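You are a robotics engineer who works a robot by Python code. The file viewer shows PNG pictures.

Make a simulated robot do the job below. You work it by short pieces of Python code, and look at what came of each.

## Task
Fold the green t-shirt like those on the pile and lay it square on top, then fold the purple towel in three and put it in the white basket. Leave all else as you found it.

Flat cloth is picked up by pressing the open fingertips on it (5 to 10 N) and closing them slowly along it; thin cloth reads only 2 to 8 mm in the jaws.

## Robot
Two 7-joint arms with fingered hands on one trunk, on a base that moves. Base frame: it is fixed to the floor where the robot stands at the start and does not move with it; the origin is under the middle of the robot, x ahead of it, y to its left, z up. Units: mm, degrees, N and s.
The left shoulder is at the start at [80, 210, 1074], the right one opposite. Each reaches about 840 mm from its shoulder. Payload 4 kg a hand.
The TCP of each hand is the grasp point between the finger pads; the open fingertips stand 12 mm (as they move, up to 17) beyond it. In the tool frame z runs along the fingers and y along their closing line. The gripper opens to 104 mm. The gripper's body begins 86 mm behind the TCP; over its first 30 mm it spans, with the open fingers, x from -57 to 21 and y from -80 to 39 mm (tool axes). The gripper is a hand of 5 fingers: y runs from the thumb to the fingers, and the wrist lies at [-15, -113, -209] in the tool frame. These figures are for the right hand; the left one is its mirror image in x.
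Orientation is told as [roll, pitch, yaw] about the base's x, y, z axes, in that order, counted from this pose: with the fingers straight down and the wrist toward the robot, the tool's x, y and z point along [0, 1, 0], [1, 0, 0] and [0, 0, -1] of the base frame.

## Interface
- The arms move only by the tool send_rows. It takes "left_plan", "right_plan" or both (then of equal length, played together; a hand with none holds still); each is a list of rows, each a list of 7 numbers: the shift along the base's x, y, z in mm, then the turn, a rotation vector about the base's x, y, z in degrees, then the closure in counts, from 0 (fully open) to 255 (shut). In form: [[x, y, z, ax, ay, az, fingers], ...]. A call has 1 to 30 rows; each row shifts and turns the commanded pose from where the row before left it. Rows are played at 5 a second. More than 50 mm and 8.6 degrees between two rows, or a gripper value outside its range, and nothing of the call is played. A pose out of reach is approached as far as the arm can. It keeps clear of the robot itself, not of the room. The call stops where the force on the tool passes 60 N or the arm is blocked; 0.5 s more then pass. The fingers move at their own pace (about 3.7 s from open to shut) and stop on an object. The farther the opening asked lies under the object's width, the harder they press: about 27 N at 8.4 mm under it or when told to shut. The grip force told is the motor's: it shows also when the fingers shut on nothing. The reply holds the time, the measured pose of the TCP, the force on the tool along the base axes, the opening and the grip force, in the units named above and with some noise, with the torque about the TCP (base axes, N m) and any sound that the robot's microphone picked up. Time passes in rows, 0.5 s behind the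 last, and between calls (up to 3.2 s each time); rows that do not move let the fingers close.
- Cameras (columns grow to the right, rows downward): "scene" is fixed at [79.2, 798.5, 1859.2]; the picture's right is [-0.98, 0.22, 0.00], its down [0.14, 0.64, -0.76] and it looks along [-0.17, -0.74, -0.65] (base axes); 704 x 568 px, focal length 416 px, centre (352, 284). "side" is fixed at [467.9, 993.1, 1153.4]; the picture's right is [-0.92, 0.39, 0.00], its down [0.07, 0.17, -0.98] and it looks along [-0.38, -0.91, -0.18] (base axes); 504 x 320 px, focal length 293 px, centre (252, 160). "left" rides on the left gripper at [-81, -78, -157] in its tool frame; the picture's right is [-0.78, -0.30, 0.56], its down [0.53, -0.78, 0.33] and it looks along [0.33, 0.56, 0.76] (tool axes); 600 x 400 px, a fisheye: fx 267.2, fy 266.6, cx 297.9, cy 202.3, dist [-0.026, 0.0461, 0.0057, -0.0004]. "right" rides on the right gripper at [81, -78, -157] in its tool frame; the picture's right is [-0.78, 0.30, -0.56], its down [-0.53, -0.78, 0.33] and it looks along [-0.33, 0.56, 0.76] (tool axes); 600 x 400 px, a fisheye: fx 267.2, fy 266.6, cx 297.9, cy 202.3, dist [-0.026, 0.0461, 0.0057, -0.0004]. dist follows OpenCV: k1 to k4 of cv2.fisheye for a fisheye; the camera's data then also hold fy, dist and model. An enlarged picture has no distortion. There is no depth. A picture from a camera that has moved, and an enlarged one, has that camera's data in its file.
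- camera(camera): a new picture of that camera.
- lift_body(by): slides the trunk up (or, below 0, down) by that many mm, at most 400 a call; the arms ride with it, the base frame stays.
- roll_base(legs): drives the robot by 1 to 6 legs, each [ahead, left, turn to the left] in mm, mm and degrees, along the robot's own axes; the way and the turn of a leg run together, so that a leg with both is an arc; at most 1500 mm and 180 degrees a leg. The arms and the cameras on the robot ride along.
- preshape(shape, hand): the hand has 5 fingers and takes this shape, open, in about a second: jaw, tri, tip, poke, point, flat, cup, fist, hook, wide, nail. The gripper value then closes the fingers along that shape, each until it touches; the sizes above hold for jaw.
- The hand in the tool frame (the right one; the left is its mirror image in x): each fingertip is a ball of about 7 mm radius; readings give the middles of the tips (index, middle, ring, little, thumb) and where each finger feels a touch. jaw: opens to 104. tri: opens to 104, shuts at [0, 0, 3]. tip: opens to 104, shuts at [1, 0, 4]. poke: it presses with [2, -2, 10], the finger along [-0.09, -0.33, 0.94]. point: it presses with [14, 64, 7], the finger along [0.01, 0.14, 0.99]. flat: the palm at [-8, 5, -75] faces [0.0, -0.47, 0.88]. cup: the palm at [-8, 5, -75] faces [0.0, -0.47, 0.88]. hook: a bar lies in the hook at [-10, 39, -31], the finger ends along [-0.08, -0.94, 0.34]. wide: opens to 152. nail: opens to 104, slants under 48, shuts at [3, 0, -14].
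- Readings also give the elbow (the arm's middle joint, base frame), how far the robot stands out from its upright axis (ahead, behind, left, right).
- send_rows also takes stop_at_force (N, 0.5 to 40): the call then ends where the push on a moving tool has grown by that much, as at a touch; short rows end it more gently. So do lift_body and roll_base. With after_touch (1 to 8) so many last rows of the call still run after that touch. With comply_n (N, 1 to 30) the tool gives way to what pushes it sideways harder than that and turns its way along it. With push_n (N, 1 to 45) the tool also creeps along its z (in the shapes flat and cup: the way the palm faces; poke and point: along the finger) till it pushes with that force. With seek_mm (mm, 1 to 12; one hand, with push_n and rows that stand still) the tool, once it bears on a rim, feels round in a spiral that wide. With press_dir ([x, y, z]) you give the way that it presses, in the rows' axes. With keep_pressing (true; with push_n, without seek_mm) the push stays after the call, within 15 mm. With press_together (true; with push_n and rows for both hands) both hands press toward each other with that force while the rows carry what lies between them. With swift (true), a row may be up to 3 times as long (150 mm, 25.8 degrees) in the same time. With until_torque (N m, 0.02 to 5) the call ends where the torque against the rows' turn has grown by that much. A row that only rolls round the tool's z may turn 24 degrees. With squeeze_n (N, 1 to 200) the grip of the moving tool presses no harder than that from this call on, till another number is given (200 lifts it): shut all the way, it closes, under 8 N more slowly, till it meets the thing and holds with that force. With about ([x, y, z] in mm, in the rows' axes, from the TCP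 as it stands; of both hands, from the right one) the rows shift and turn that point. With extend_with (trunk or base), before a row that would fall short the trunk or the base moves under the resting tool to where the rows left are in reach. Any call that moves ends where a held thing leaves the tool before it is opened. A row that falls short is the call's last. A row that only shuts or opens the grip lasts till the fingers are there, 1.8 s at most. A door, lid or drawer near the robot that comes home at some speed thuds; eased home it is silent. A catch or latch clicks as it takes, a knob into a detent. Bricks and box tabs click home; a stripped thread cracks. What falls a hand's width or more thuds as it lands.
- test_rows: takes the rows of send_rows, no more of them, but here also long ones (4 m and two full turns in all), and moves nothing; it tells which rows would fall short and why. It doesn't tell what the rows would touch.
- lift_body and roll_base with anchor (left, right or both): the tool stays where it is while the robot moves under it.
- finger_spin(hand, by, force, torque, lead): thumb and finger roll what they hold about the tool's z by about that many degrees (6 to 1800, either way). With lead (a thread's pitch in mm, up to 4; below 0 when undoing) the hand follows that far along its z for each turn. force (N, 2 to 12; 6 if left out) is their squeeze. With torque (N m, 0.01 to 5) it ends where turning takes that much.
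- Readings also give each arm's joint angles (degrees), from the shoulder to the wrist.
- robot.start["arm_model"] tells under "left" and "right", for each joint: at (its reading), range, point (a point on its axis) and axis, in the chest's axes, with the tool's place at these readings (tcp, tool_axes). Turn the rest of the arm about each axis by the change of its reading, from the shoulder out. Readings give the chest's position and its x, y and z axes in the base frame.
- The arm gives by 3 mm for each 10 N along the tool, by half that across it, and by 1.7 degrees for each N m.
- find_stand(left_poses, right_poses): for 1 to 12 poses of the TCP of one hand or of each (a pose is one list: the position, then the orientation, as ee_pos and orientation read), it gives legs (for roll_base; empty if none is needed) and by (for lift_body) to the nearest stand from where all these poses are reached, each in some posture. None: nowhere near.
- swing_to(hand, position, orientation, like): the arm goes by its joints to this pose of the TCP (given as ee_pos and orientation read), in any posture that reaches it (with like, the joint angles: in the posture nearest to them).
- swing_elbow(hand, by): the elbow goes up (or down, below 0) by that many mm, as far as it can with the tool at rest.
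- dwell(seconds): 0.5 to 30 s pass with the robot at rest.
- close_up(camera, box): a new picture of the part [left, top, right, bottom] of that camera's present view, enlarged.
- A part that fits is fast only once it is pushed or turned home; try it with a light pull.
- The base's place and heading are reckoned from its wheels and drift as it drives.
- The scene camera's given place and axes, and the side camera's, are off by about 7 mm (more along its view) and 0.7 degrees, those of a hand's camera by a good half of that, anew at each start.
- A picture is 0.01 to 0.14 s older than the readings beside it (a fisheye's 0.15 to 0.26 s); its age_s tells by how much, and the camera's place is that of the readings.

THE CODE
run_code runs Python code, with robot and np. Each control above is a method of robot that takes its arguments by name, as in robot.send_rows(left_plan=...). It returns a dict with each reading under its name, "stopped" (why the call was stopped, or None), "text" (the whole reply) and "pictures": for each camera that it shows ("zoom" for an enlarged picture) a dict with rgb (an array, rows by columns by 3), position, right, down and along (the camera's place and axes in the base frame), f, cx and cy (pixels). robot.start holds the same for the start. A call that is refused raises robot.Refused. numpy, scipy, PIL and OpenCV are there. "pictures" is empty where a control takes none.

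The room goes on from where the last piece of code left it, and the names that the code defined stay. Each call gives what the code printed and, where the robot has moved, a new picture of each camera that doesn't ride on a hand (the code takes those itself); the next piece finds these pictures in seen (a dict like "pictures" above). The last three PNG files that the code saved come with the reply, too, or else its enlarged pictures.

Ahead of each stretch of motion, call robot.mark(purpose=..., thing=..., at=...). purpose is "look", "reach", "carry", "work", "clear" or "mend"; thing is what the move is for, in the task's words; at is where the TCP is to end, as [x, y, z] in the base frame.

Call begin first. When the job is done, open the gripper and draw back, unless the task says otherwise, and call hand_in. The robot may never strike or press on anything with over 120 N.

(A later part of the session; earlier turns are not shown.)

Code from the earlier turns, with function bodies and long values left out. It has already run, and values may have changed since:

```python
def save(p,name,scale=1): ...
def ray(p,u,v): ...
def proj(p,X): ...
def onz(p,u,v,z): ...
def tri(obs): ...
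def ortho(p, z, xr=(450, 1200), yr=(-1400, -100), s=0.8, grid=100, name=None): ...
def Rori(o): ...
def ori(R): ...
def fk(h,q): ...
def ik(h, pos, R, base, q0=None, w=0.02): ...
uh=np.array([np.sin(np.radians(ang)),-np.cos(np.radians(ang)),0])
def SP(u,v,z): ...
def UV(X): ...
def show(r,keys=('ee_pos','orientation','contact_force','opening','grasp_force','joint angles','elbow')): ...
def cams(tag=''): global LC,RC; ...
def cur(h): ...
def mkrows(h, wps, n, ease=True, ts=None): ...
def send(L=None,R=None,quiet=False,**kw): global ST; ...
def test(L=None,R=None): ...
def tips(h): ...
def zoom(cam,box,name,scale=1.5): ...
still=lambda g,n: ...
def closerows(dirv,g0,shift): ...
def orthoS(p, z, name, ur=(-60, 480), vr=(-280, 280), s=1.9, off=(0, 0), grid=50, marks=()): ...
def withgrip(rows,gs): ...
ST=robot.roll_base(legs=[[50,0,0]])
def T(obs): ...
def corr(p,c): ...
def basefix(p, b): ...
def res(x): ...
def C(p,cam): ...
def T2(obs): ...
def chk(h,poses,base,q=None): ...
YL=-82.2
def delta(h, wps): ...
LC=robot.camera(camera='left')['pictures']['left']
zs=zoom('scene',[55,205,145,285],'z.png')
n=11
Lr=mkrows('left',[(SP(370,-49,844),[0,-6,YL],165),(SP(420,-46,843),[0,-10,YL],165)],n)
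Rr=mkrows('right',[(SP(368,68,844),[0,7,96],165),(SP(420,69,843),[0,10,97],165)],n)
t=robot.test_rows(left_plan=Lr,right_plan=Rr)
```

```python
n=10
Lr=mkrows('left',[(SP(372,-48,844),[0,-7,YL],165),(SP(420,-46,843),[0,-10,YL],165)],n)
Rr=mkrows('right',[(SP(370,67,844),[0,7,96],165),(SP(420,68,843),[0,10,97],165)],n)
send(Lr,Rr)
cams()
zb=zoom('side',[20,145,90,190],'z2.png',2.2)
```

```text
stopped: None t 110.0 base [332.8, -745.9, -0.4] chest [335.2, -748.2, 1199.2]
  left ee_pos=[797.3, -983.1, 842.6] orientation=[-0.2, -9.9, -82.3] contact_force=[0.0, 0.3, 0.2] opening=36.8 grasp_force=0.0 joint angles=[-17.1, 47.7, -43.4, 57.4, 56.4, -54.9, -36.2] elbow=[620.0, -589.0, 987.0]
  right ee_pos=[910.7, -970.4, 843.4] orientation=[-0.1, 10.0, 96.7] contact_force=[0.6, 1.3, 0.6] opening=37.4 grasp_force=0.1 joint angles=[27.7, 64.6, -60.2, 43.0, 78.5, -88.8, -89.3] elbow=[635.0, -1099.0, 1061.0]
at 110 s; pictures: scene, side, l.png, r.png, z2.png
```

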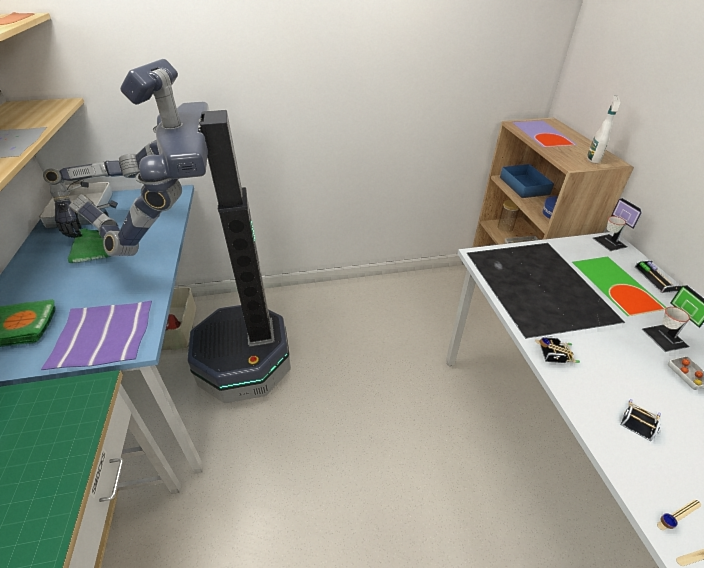

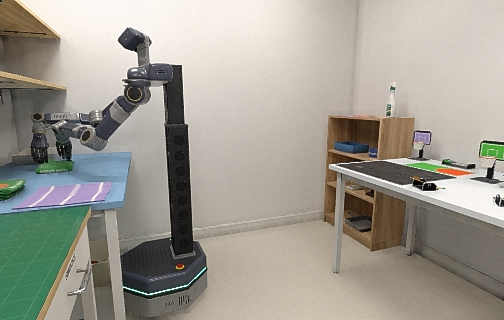

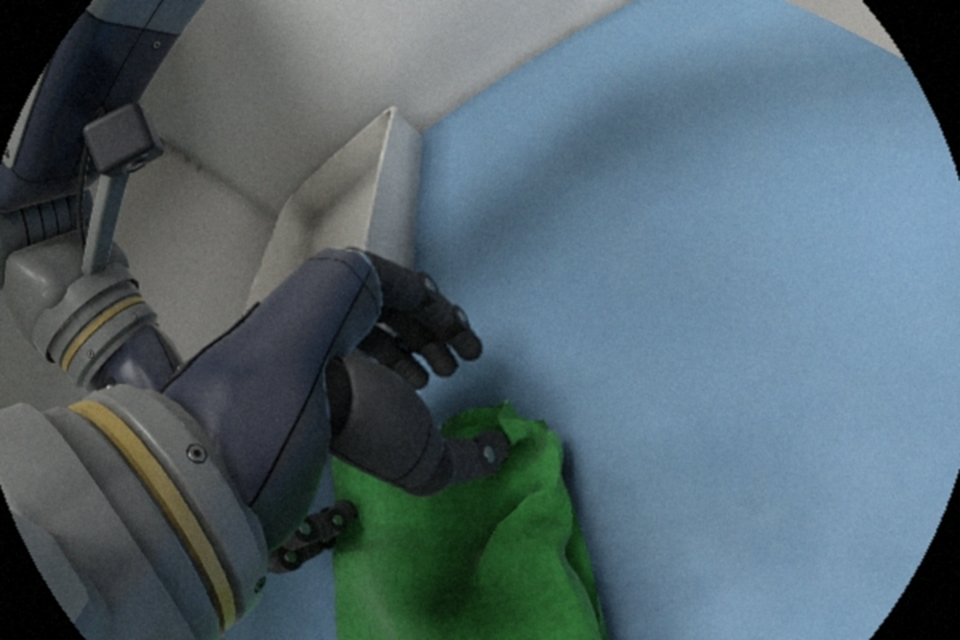

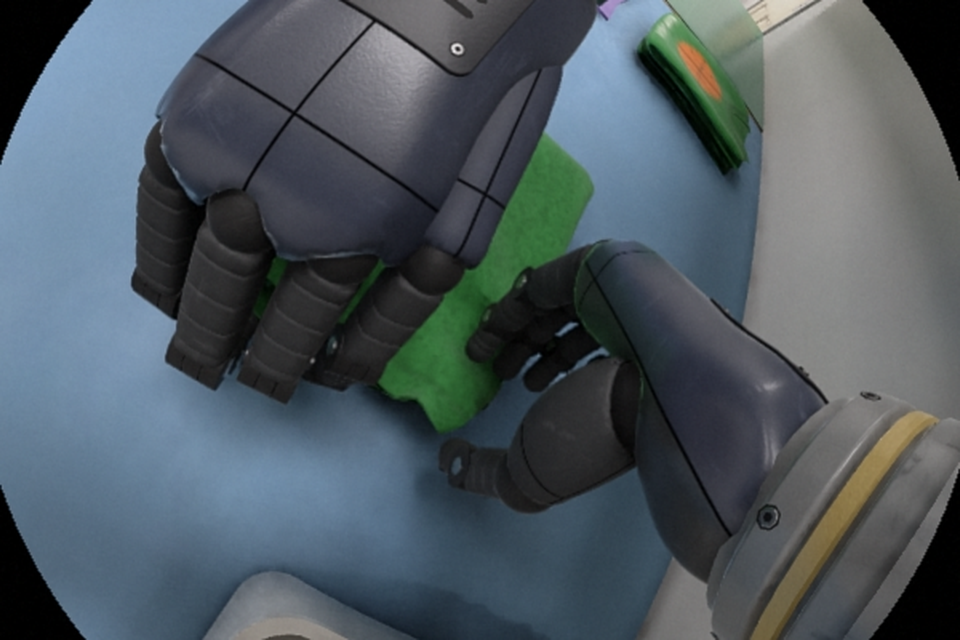

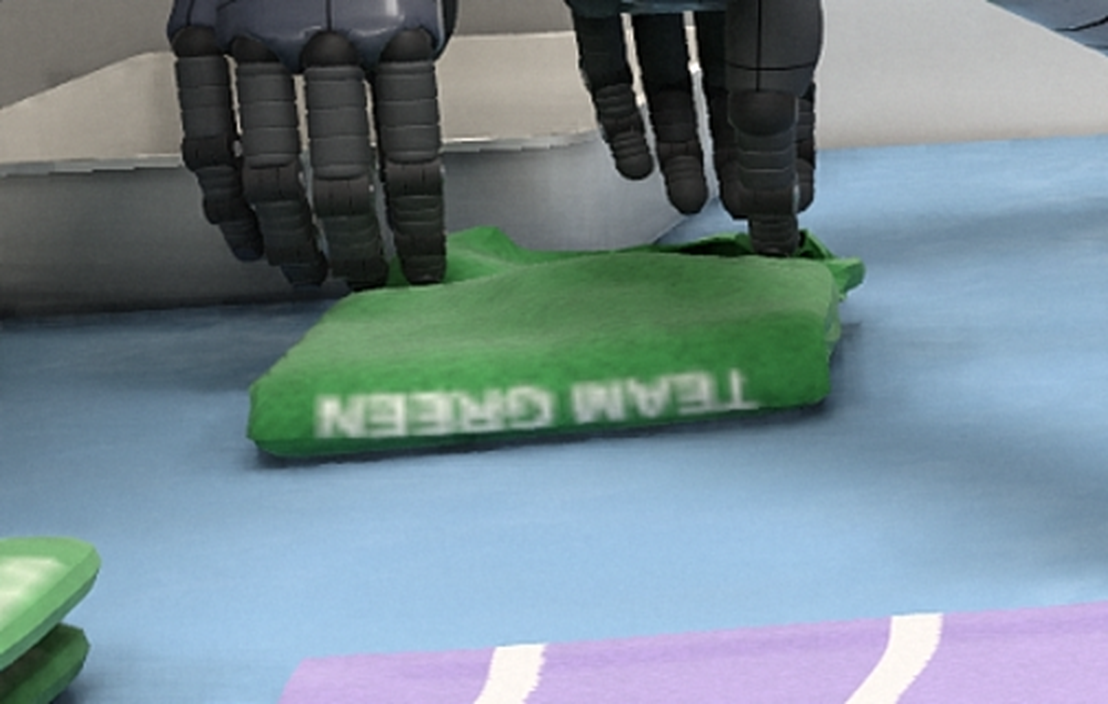

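```python
robot.mark(purpose='clear',thing='green t-shirt',at=list(SP(230,20,905)))
n=16
Lr=mkrows('left',[(SP(428,-50,885),[0,-5,YL],165),(SP(250,-80,915),[0,0,-68],165),([745,-490,905],[0,0,-35],165)],n,ts=[.2,.55,1])
Rr=mkrows('right',[(SP(428,68,885),[0,6,96],165),(SP(345,62,905),[0,8,97],140),(SP(235,22,895),[0,12,98],110)],n,ts=[.2,.6,1])
t=robot.test_rows(left_plan=Lr,right_plan=Rr);print(t['text'][:200])
if 'every row is in reach' in t['text']:
    send(Lr,Rr)
cams()
zs=zoom('scene',[55,205,145,285],'z.png')
```

```text
every row is in reach
left fingertips at the last pose, as now bent (base frame): [[762.0, -509.0, 901.0], [772.0, -495.0, 901.0], [782.0, -482.0, 905.0], [793.0, -471.0, 917.0], [724.0, -474.0, 902.0
Traceback (most recent call last):
  File "code56", line 8, in <module>
    send(Lr,Rr)
    ~~~~^^^^^^^
  File "code10", line 28, in send
    ST=robot.send_rows(**a,**kw)
Refused: row 8 steps farther than a row can; nothing moved
at 110 s; pictures: scene, side
```

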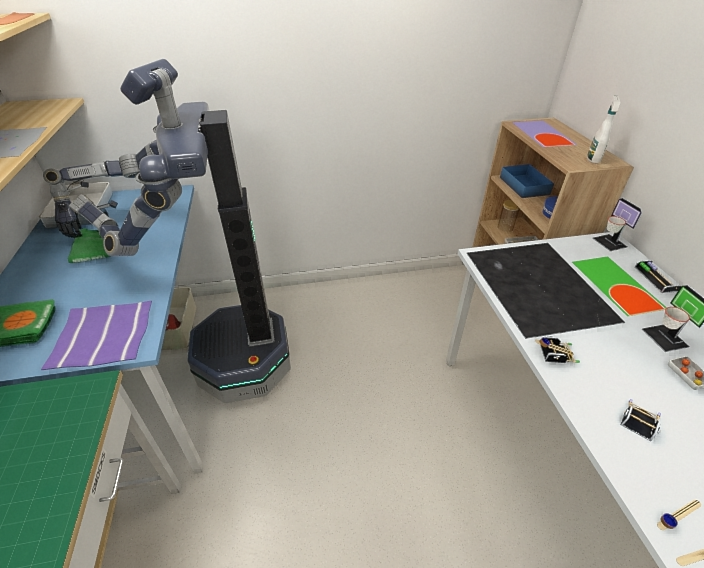

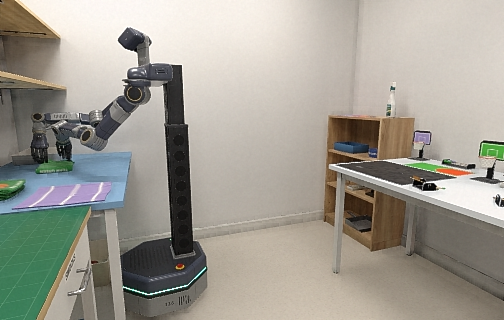

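```python
def okrows(rows):
    a=np.array(rows);return np.linalg.norm(a[:,:3],axis=1).max().round(1),np.linalg.norm(a[:,3:6],axis=1).max().round(1)
n=19
Lr=mkrows('left',[(SP(428,-50,885),[0,-5,YL],165),(SP(250,-80,915),[0,0,-68],165),([745,-490,905],[0,0,-35],165)],n,ts=[.17,.54,1])
Rr=mkrows('right',[(SP(428,68,885),[0,6,96],165),(SP(345,62,905),[0,8,97],140),(SP(235,22,895),[0,12,98],110)],n,ts=[.17,.6,1])
print(okrows(Lr),okrows(Rr))
send(Lr,Rr)
cams()
zs=zoom('scene',[55,205,145,285],'z.png')
```

```text
(np.float64(42.4), np.float64(4.2)) (np.float64(17.1), np.float64(1.2))
stopped: None t 114.8 base [332.8, -745.9, -0.4] chest [334.4, -746.2, 1199.3]
  left ee_pos=[745.0, -489.9, 905.1] orientation=[0.3, -0.1, -35.1] contact_force=[-0.7, 0.9, 1.9] opening=36.8 grasp_force=0.1 joint angles=[55.1, 17.3, -31.3, 115.6, 40.5, -102.8, -38.6] elbow=[448.0, -472.0, 908.0]
  right ee_pos=[844.0, -789.5, 894.9] orientation=[0.1, 11.8, 98.1] contact_force=[0.5, -1.2, 1.2] opening=57.8 grasp_force=0.1 joint angles=[17.4, 62.8, -63.8, 68.3, 75.6, -87.3, -56.3] elbow=[653.0, -1056.0, 1054.0]
at 115 s; pictures: scene, side, l.png, r.png, z.png
```

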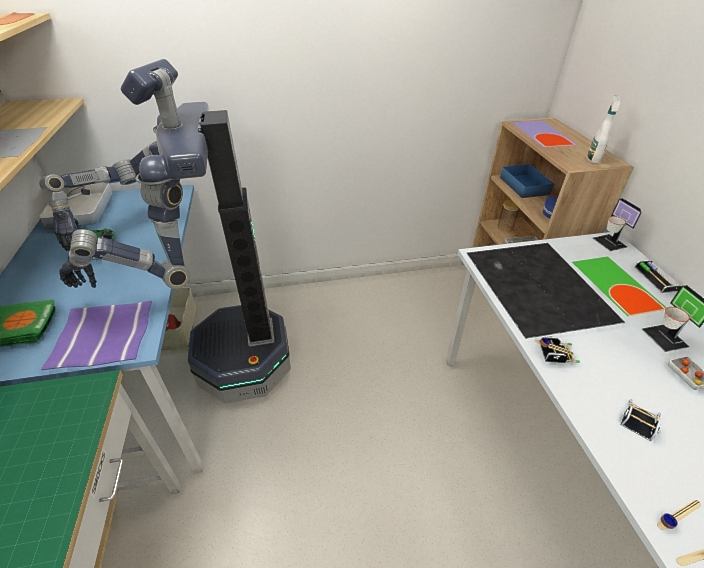

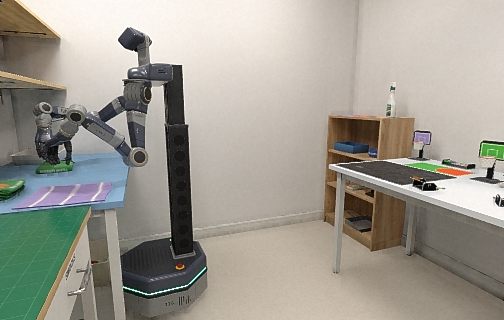

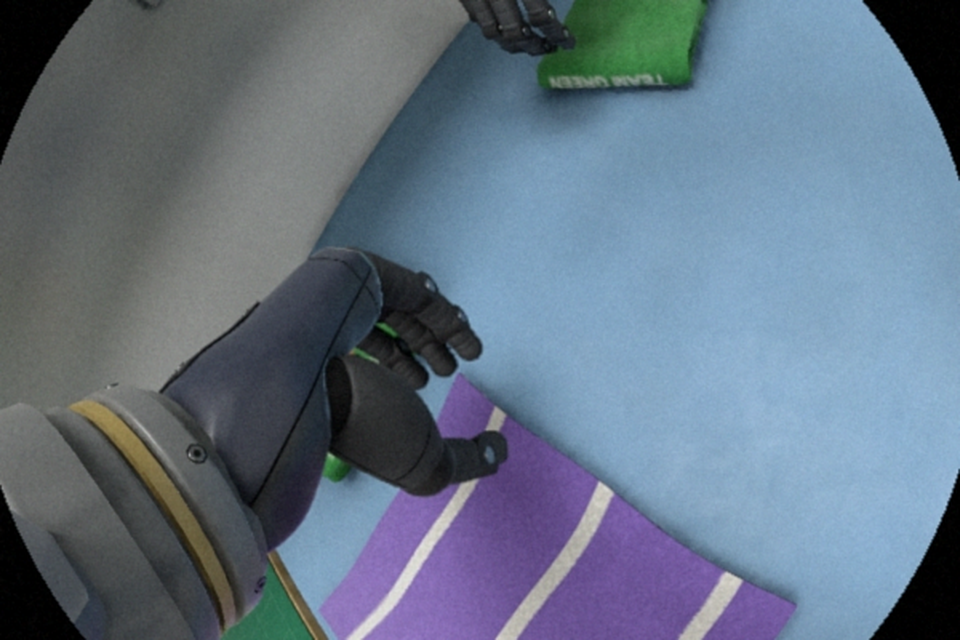

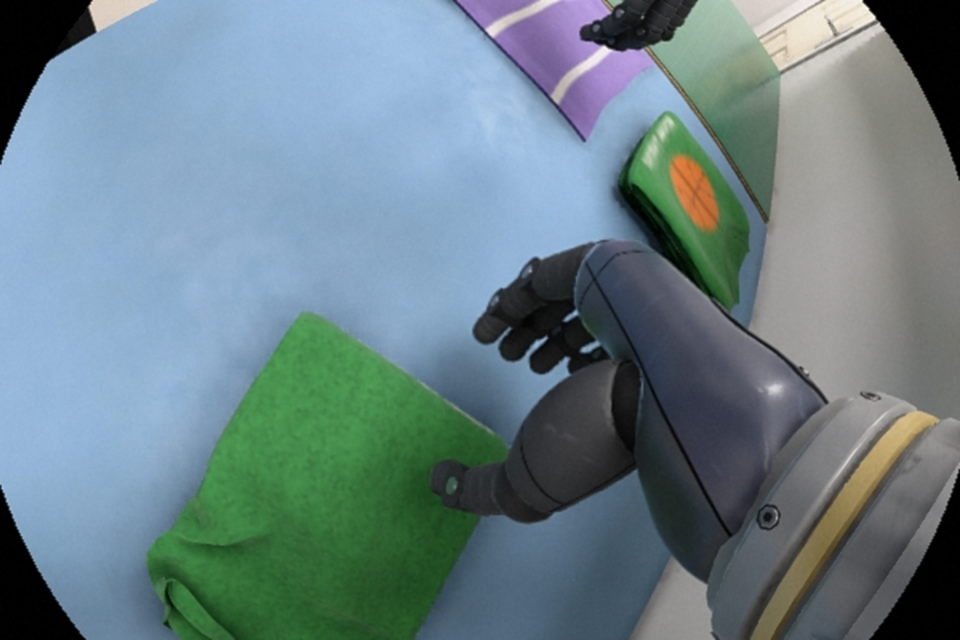

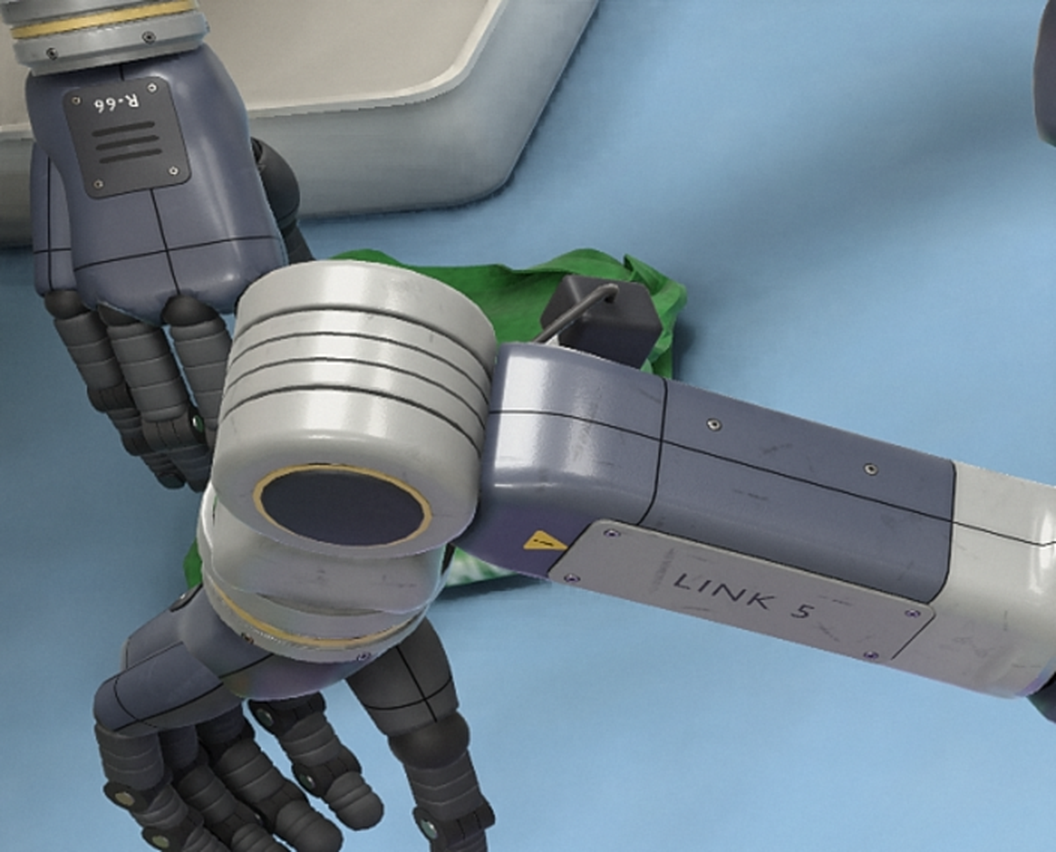

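```python
orthoS(C(RC,'right'),824,'o1.png',marks=(-65,100),vr=(-140,160),ur=(150,500),s=2.6)
zl=zoom('left',[320,0,460,80],'z2.png');
czl=C(zl,'left')
zb=zoom('side',[25,155,85,185],'z3.png',2.2)
```

```text
at 115 s; pictures: o1.png, z2.png, z3.png
```

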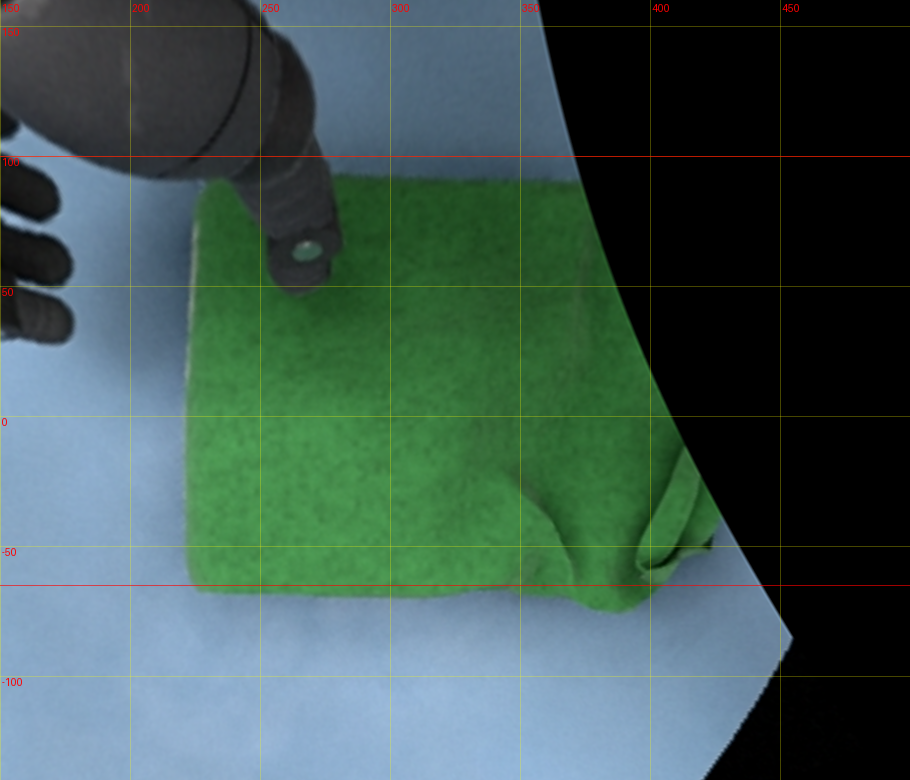

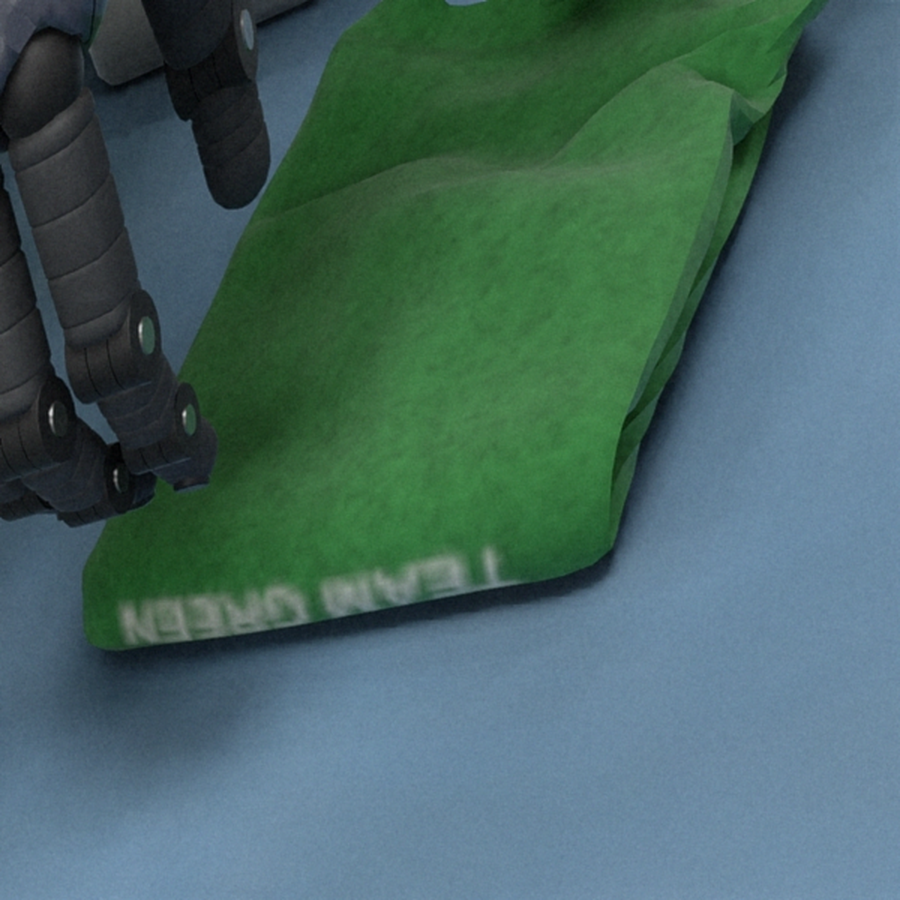

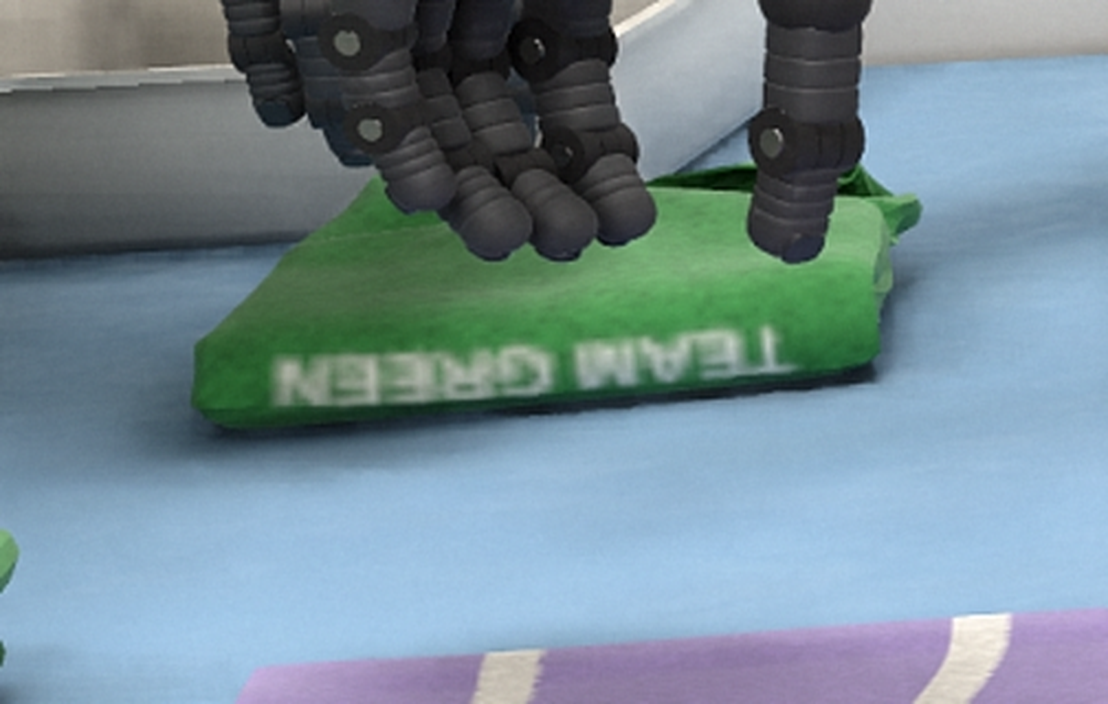

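```python
YG=96.5
robot.mark(purpose='reach',thing='folded green t-shirt, fold edge',at=list(SP(225,13,823)))
Rr=mkrows('right',[(SP(224,14,860),[0,23,YG],165),(SP(224,13,840),[0,25,YG],165),(SP(225,13,823),[0,25,YG],165)],9)
withgrip(Rr,[130,150]+[165]*7)
send(None,Rr)
print(tips('right'),[UV(x) for x in tips('right')])
cams()
zl=zoom('left',[320,0,460,80],'z2.png');za=zoom('right',[200,150,400,350],'z.png')
zb=zoom('side',[25,155,85,185],'z3.png',2.2)
```

```text
stopped: None t 117.8 base [332.8, -745.9, -0.4] chest [334.3, -746.2, 1199.7]
  left ee_pos=[745.0, -489.8, 905.2] orientation=[0.3, -0.1, -35.1] contact_force=[-0.7, 0.9, 2.0] opening=36.8 grasp_force=0.0 joint angles=[55.1, 17.2, -31.4, 115.6, 40.5, -102.7, -38.6] elbow=[447.0, -473.0, 908.0]
  right ee_pos=[834.8, -784.3, 823.0] orientation=[0.1, 25.1, 96.8] contact_force=[2.2, 1.0, 2.4] opening=34.6 grasp_force=0.0 joint angles=[11.0, 60.5, -72.8, 63.8, 65.3, -83.0, -50.0] elbow=[657.9, -1028.0, 1047.0]
[[ 826. -764.  809.]
 [ 843. -763.  809.]
 [ 860. -757.  812.]
 [ 874. -749.  822.]
 [ 838. -809.  831.]] [array([206.,   6.]), array([207.,  23.]), array([203.,  41.]), array([196.,  56.]), array([252.,  13.])]
at 118 s; pictures: scene, side, z2.png, z.png, z3.png
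```

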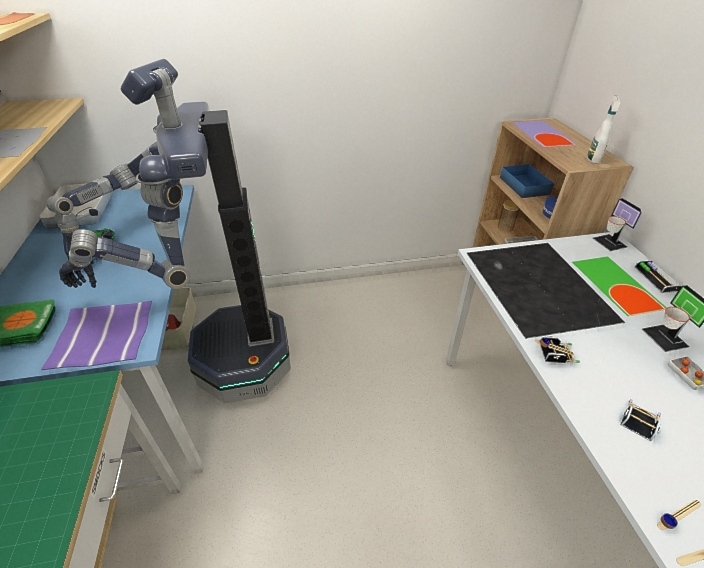

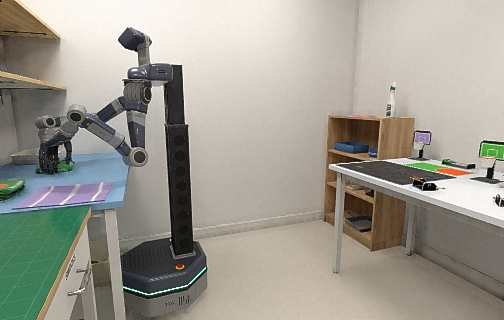

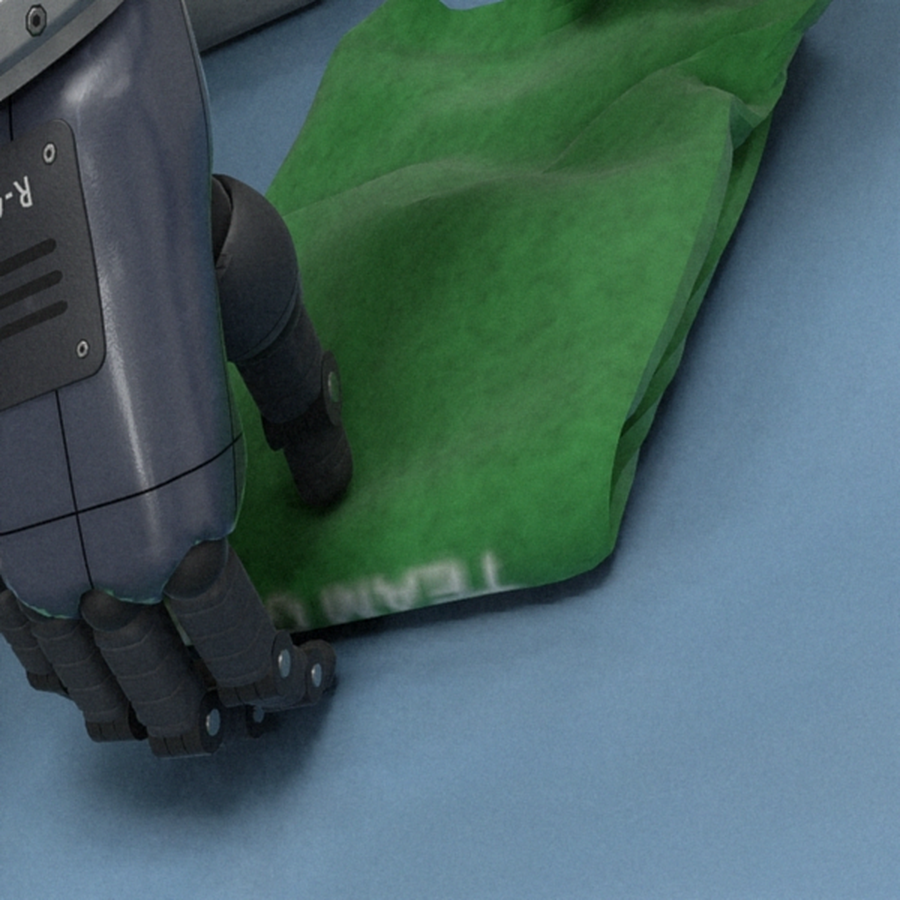

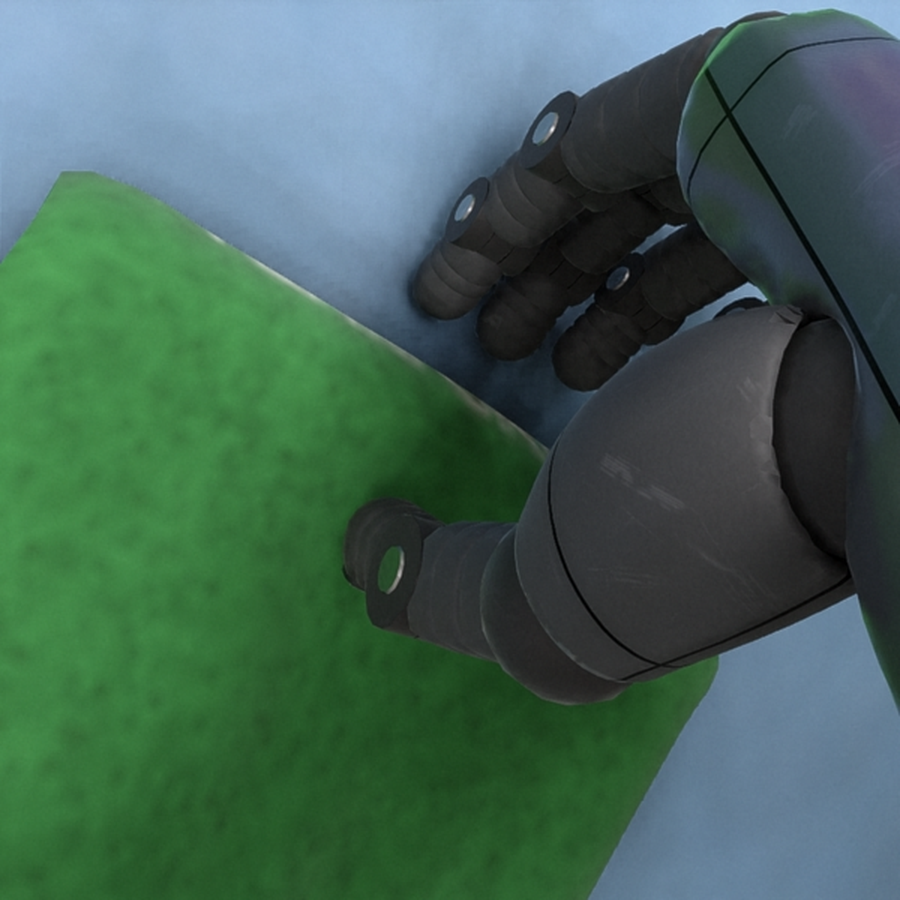

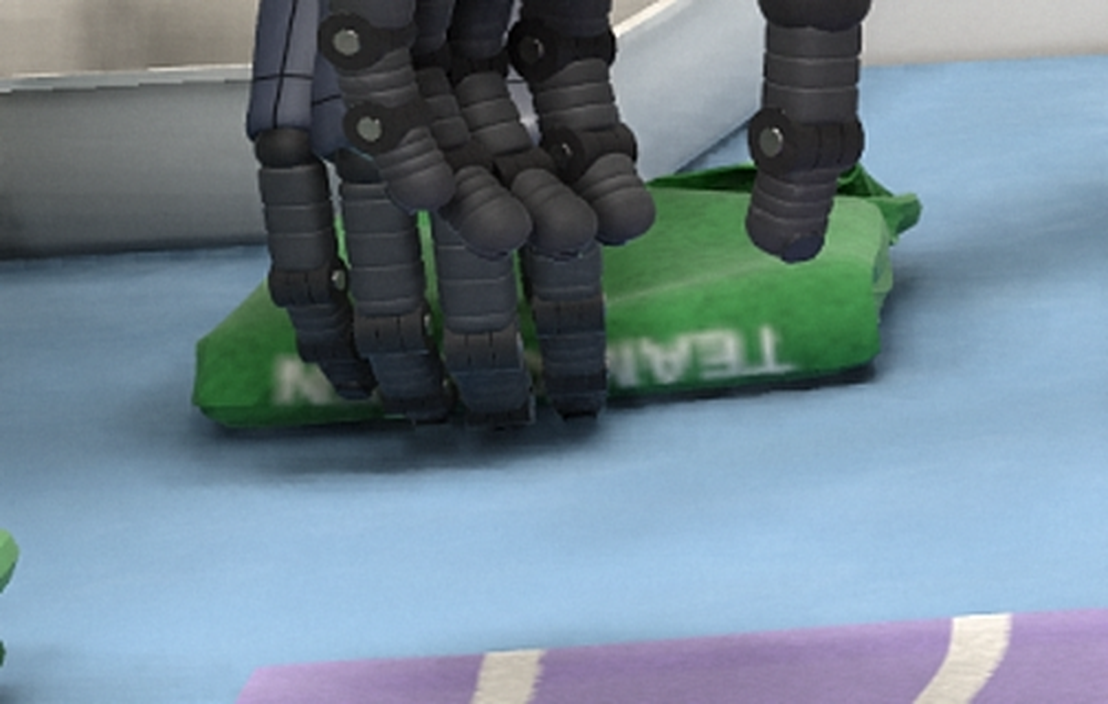

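```python
robot.mark(purpose='work',thing='folded green t-shirt, grip the fold',at=list(SP(243,13,821)))
d=lambda a,z,g:[float(uh[0]*a),float(uh[1]*a),z,0,0,0,g]
rows=[d(3,0,176),d(3,-.4,187),d(3,-.4,198),d(3,-.4,208),d(2,-.4,218),d(2,-.4,255),d(2,0,255)]+still(255,4)
send(None,rows)
print(ST['right_fingertips'])
cams()
zl=zoom('left',[320,0,460,80],'z2.png');za=zoom('right',[200,150,400,350],'z.png')
zb=zoom('side',[25,155,85,185],'z3.png',2.2)
```

```text
stopped: None t 120.5 base [332.8, -745.9, -0.4] chest [334.3, -746.1, 1199.7]
  left ee_pos=[745.0, -489.8, 905.2] orientation=[0.3, -0.1, -35.1] contact_force=[-0.7, 0.9, 1.9] opening=36.8 grasp_force=0.1 joint angles=[55.1, 17.2, -31.4, 115.6, 40.5, -102.7, -38.6] elbow=[447.0, -473.0, 908.0]
  right ee_pos=[836.9, -802.0, 820.7] orientation=[0.1, 25.1, 96.9] contact_force=[0.8, 1.8, 3.4] opening=4.6 grasp_force=26.8 joint angles=[13.7, 59.8, -72.9, 64.7, 65.0, -83.4, -51.8] elbow=[653.0, -1040.0, 1044.0]
[[6.5, 11.6, 5.0], [-9.7, 10.2, 3.8], [-27.2, 5.1, 0.1], [-42.1, 6.2, -12.6], [1.1, -1.5, -0.2]]
at 121 s; pictures: scene, side, z2.png, z.png, z3.png
```

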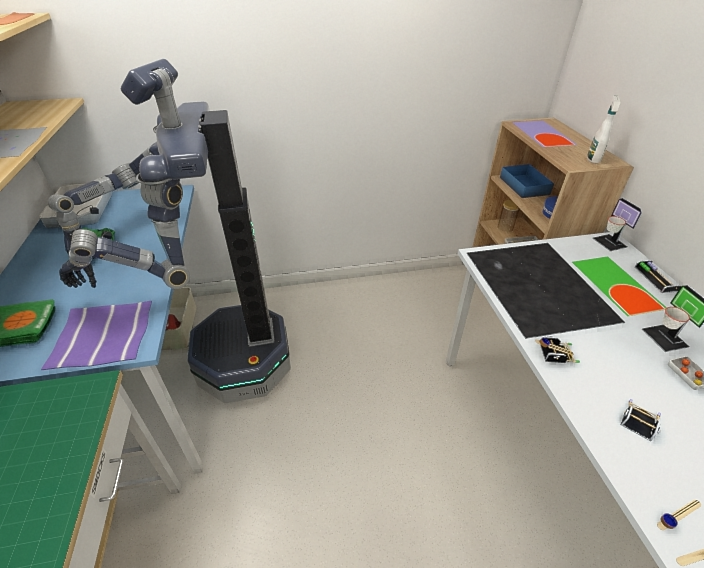

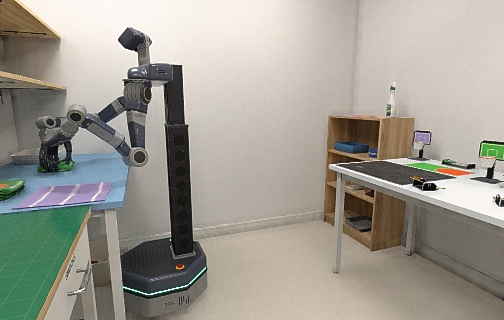

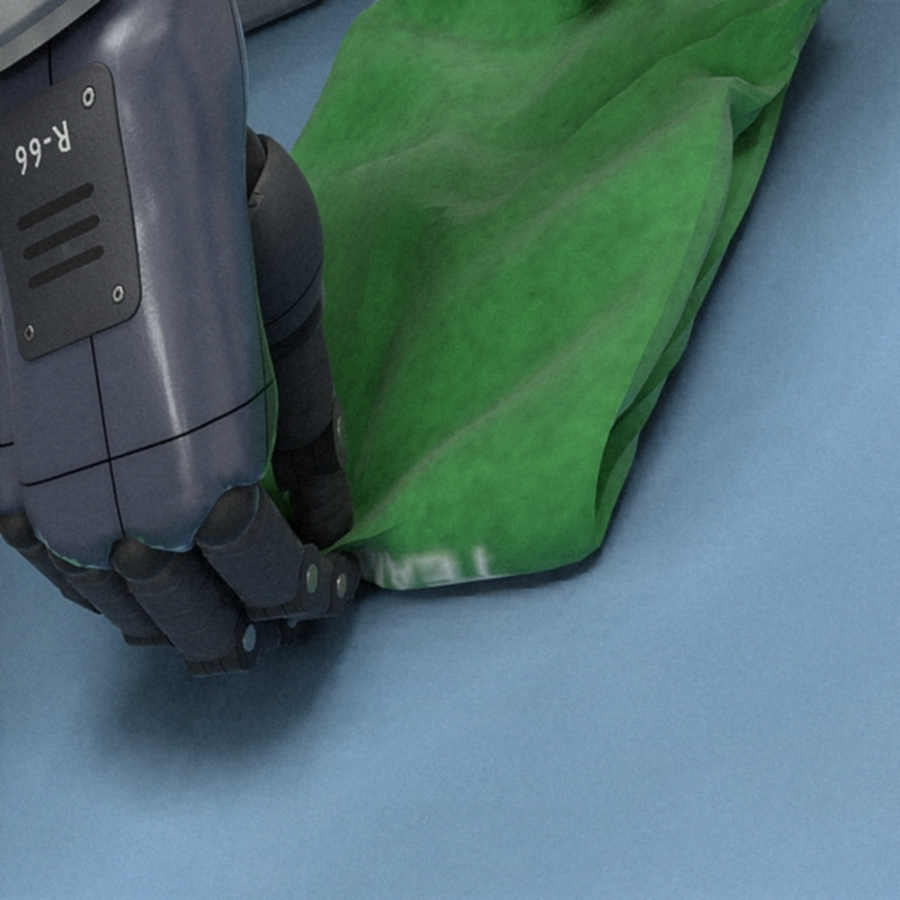

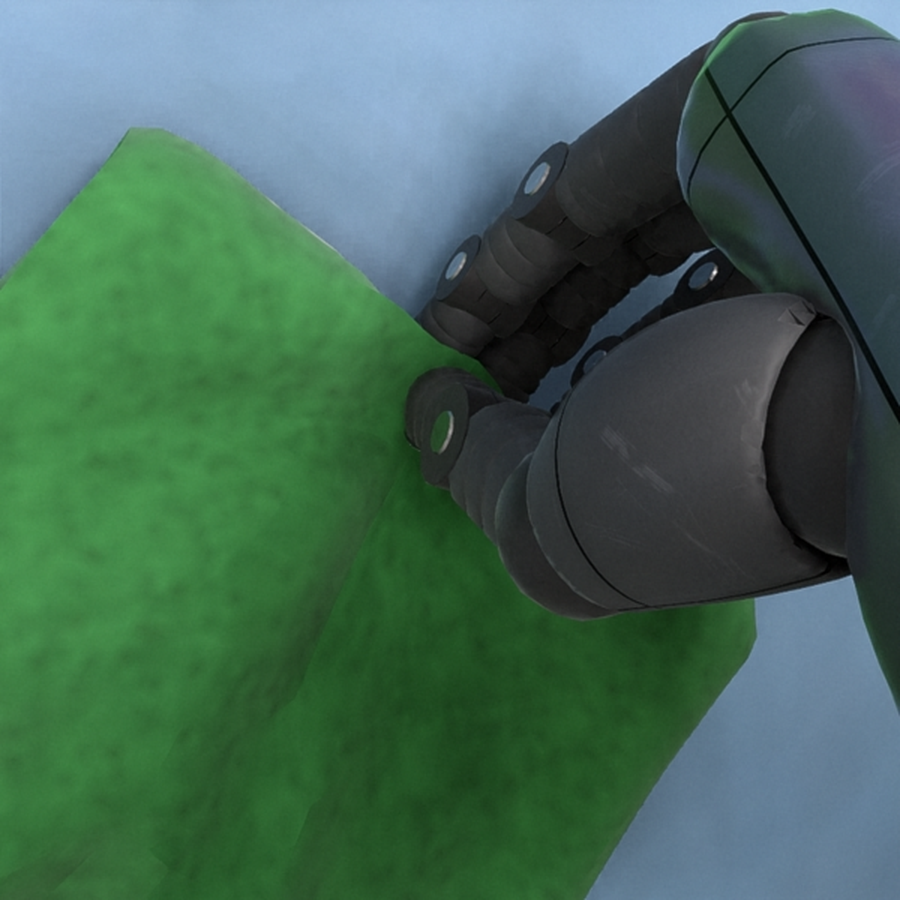

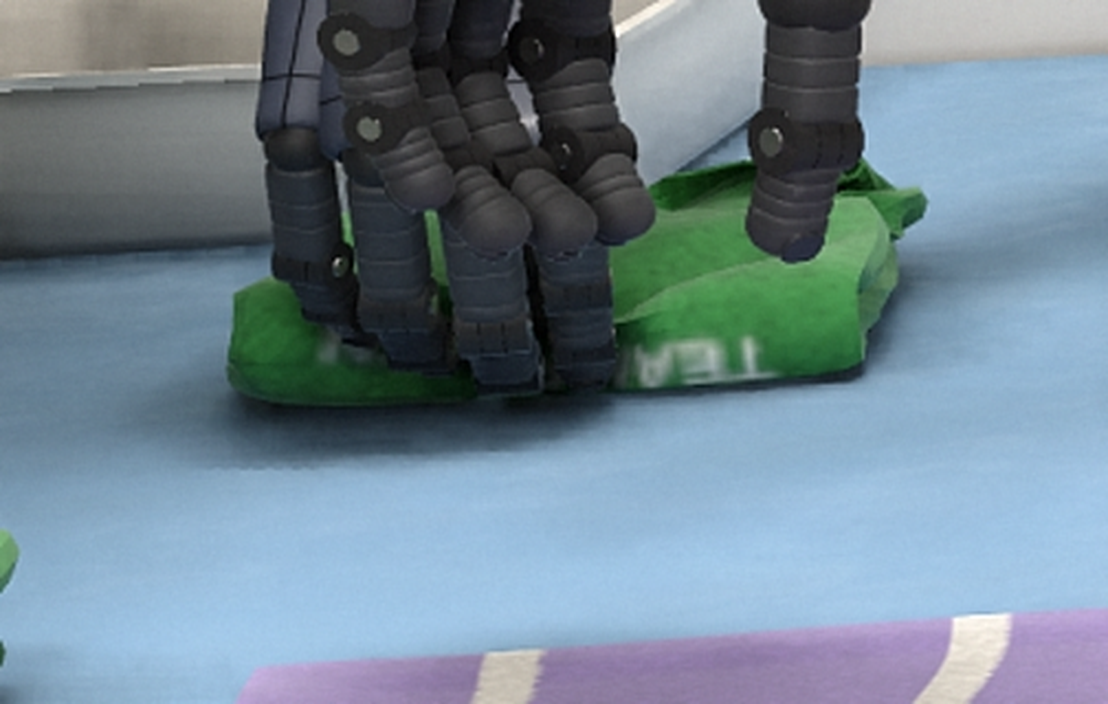

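```python
robot.mark(purpose='carry',thing='folded green t-shirt',at=[905,-425,862])
Rr=mkrows('right',[(SP(250,13,850),[0,18,YG],255),(SP(272,13,905),[0,3,YG],255)],9)
send(None,Rr)
print(ST['right_fingertips'])
cams()
zl=zoom('left',[290,0,460,100],'z2.png');za=zoom('right',[200,150,400,350],'z.png')
zb=zoom('side',[15,135,105,190],'z3.png',2.2)
```

```text
stopped: None t 123.0 base [332.8, -745.9, -0.4] chest [334.4, -746.5, 1199.3]
  left ee_pos=[745.1, -490.1, 905.2] orientation=[0.3, -0.1, -35.1] contact_force=[-0.7, 0.9, 1.9] opening=36.8 grasp_force=0.0 joint angles=[55.1, 17.3, -31.3, 115.6, 40.6, -102.8, -38.6] elbow=[448.0, -472.0, 908.0]
  right ee_pos=[840.1, -829.5, 905.4] orientation=[0.0, 3.3, 96.5] contact_force=[0.4, -1.7, -0.1] opening=2.5 grasp_force=26.4 joint angles=[27.1, 59.3, -60.9, 72.0, 81.0, -88.5, -62.1] elbow=[625.0, -1091.0, 1038.0]
[[3.0, 13.0, 5.5], [-12.4, 9.4, 2.2], [-28.2, 2.6, -0.2], [-43.8, 5.2, -12.2], [-0.4, 0.1, 0.8]]
at 123 s; pictures: scene, side, z2.png, z.png, z3.png
```

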